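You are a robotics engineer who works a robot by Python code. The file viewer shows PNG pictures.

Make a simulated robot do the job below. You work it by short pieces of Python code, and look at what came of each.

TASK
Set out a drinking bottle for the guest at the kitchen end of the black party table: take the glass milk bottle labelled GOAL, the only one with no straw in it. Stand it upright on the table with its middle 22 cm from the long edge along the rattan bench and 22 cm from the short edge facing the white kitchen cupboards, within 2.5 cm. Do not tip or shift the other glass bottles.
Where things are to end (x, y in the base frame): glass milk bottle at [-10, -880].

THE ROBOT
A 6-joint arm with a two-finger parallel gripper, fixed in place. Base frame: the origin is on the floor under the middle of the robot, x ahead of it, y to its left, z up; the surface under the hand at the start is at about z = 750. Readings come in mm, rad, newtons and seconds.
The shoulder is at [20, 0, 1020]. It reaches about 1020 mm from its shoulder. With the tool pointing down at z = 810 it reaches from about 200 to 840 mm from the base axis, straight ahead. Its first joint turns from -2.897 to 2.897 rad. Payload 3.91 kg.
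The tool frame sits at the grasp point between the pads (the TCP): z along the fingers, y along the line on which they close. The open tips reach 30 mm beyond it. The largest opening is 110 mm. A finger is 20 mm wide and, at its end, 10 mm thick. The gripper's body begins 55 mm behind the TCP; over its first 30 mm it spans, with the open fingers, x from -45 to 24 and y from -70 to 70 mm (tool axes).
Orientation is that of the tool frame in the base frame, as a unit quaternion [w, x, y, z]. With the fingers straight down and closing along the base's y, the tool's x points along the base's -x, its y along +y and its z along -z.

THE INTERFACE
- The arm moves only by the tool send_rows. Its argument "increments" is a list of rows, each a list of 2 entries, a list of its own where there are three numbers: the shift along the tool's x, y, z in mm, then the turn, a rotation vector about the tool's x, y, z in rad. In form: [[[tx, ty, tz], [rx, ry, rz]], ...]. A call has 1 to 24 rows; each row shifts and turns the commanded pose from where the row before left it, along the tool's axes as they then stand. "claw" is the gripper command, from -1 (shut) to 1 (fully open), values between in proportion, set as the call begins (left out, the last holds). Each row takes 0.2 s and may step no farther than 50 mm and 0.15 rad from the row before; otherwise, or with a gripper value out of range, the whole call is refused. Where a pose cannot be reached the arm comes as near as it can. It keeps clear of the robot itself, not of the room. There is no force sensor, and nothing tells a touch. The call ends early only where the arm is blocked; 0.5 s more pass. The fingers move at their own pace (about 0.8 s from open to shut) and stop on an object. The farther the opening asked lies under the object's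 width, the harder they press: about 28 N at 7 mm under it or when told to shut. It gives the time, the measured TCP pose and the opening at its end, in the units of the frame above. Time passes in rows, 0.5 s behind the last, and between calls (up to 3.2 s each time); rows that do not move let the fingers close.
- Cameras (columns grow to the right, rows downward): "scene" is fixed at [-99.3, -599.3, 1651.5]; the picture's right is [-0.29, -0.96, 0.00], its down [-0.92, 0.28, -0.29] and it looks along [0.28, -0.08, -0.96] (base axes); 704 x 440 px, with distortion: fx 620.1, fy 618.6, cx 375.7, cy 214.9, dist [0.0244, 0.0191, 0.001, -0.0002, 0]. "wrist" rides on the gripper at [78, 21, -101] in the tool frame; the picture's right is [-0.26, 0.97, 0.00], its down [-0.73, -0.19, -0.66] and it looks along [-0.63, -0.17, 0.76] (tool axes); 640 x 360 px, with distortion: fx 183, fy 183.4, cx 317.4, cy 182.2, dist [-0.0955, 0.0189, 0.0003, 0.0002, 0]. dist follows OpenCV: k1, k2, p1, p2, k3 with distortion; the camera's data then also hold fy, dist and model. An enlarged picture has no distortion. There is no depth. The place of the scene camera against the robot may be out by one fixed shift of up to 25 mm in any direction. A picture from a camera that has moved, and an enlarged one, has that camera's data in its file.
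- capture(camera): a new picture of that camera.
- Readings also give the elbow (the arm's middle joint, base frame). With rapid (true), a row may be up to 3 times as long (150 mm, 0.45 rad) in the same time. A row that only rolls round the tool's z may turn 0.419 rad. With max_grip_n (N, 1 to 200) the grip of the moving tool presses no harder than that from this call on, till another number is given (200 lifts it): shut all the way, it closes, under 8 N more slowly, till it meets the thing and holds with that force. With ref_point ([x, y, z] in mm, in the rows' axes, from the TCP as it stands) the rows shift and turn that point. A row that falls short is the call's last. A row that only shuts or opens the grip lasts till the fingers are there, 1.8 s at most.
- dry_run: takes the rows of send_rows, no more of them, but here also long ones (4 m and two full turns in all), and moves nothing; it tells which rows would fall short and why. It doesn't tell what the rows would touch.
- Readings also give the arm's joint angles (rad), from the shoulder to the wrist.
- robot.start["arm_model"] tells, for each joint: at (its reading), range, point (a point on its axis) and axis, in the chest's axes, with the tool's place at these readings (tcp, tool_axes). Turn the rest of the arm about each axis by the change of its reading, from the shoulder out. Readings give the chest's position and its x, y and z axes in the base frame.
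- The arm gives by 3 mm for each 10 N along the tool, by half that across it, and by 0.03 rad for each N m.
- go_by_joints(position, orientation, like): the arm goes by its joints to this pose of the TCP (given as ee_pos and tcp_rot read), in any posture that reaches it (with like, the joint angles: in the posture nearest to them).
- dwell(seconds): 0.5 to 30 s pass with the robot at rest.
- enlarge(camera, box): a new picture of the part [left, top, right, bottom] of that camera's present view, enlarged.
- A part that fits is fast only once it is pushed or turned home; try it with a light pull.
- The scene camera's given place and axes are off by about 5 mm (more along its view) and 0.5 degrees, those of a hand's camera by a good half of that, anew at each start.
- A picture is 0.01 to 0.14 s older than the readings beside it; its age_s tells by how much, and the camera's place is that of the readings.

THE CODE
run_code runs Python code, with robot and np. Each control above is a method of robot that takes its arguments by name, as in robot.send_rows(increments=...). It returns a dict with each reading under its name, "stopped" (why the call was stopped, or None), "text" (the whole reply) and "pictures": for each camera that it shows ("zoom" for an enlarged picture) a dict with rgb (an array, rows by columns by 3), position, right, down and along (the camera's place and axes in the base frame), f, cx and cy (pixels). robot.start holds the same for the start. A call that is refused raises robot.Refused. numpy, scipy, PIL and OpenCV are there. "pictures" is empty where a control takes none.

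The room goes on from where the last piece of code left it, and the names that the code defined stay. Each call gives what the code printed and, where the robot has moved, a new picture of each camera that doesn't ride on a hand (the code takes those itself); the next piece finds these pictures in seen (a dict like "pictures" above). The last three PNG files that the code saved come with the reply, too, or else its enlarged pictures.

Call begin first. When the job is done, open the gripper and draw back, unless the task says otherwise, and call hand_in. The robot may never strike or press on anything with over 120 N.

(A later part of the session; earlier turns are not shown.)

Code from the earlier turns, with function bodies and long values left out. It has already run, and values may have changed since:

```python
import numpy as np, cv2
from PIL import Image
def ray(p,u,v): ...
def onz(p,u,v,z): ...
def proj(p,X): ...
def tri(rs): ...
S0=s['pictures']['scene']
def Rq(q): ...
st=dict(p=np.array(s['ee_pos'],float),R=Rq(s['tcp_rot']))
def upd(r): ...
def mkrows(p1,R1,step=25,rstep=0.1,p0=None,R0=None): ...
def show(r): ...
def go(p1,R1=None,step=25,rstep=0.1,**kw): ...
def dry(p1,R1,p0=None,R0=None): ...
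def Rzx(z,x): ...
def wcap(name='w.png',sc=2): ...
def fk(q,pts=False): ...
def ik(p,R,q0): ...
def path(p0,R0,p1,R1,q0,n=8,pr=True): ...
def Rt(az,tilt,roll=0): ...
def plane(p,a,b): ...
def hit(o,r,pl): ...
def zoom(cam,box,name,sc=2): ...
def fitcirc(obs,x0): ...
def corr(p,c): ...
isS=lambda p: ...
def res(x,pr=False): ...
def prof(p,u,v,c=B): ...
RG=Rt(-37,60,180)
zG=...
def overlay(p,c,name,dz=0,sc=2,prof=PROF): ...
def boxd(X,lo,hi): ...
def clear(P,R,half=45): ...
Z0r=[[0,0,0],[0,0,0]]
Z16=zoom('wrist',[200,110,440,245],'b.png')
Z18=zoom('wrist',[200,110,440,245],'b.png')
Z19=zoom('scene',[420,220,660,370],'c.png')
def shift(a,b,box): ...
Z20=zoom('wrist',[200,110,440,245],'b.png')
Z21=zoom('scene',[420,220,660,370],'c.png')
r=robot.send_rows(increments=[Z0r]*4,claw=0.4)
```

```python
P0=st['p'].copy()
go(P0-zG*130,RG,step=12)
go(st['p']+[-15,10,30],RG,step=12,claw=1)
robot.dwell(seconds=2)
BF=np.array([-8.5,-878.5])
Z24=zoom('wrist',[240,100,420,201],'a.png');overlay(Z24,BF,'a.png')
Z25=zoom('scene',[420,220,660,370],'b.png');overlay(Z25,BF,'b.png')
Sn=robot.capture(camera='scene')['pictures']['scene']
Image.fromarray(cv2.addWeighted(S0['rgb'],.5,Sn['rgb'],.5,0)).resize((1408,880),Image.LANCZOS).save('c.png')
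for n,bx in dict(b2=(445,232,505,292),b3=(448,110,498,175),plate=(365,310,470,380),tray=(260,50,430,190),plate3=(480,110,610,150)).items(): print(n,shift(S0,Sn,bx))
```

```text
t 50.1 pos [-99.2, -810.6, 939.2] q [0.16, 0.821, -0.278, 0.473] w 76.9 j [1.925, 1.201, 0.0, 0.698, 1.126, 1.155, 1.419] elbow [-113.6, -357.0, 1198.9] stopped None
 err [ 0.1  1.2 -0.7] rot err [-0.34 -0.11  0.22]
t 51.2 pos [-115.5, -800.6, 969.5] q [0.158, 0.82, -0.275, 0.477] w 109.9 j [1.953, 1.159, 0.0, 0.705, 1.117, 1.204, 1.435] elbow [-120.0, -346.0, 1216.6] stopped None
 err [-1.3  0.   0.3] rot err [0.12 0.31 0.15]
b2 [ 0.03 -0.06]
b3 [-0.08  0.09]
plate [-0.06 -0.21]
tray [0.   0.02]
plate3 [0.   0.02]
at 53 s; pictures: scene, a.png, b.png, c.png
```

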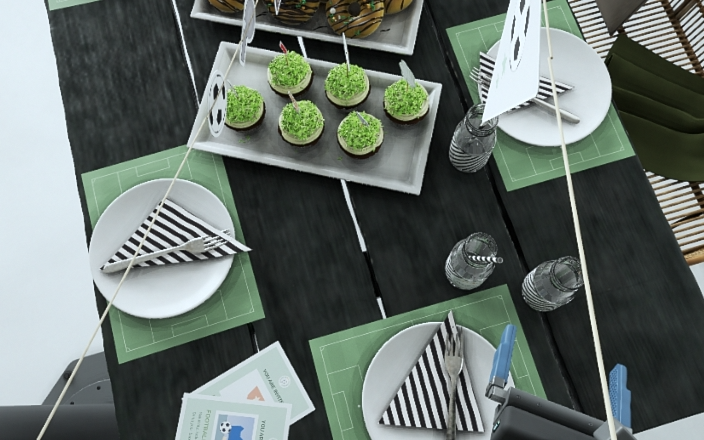

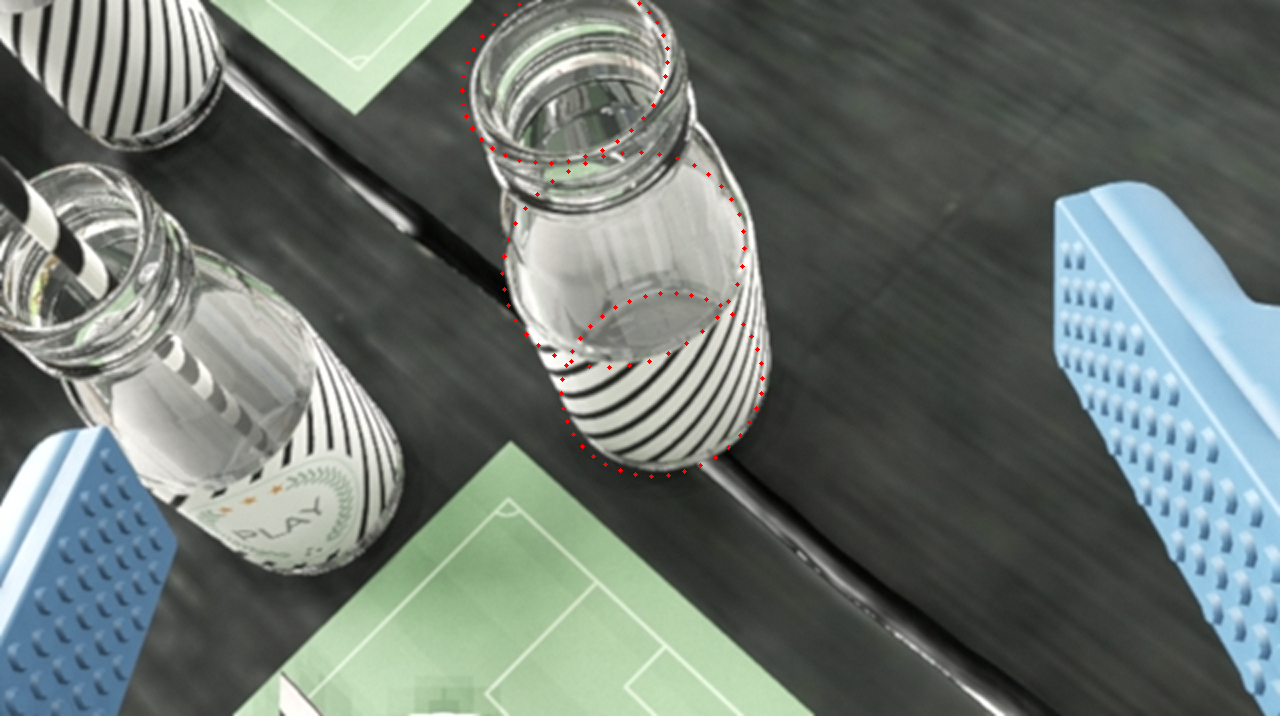

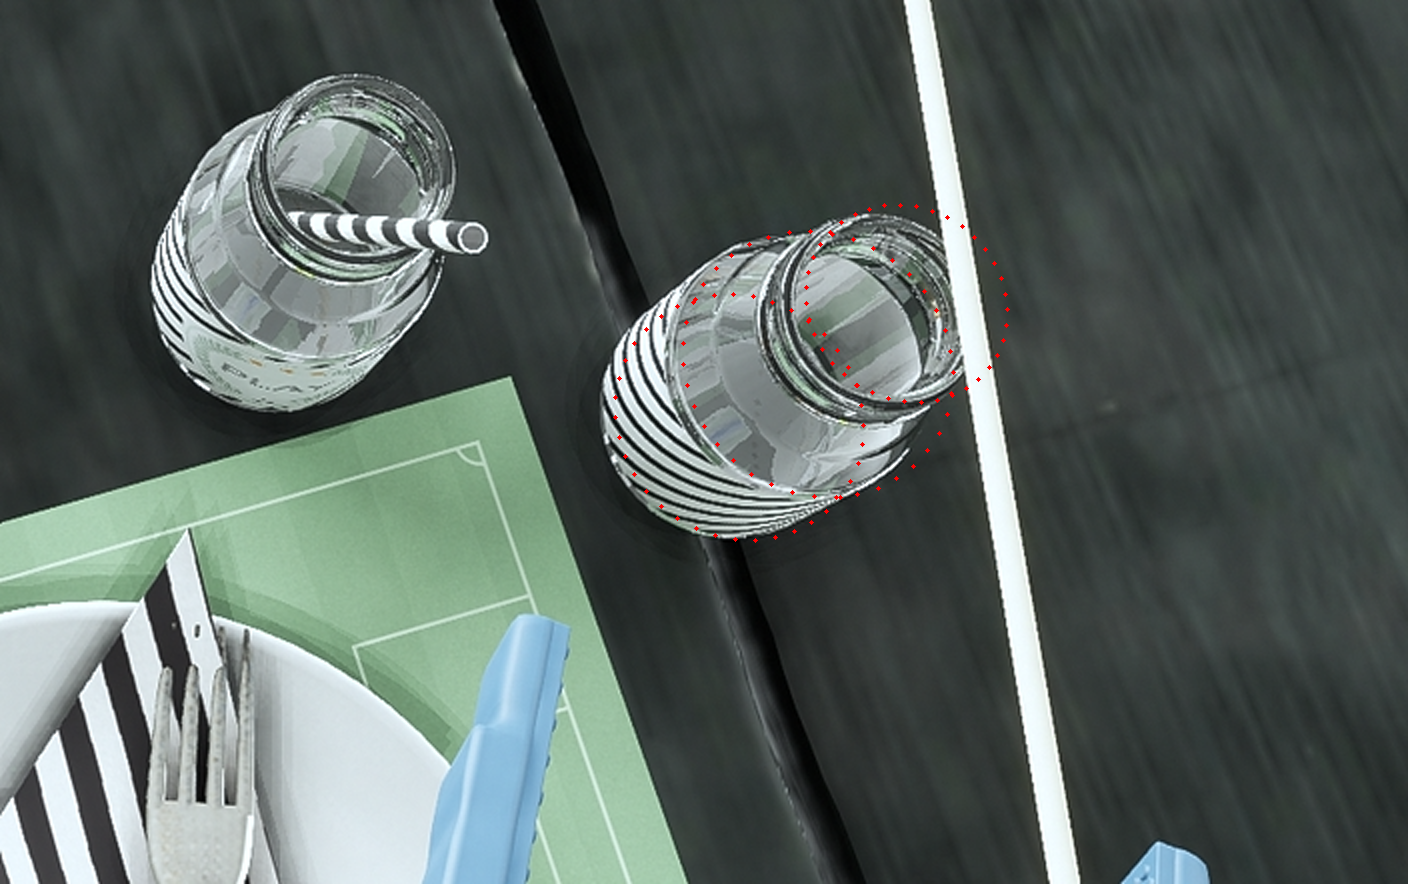

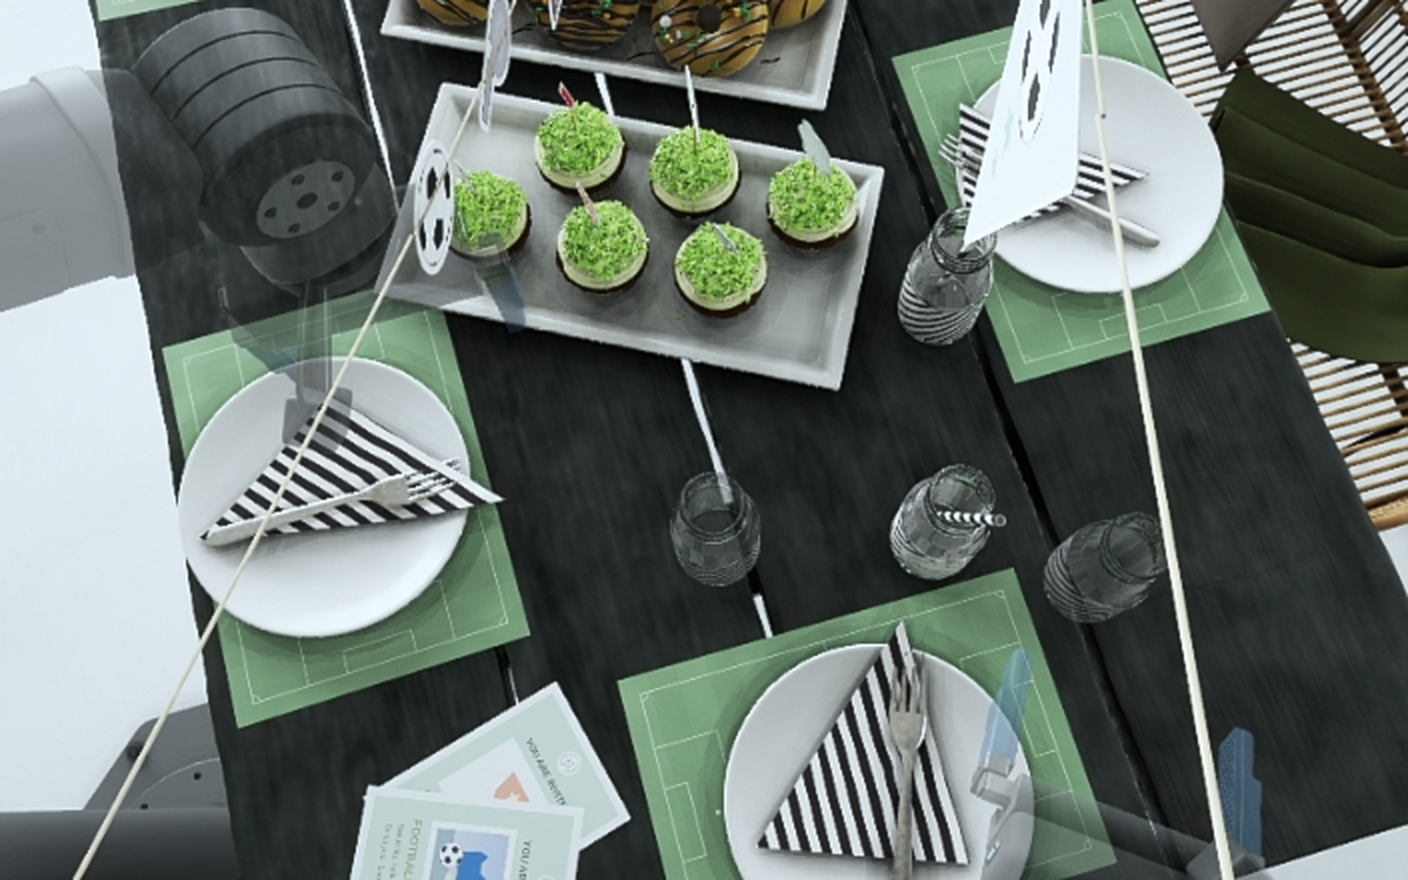

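Request:
hand_in()

```text
Handed in.
```

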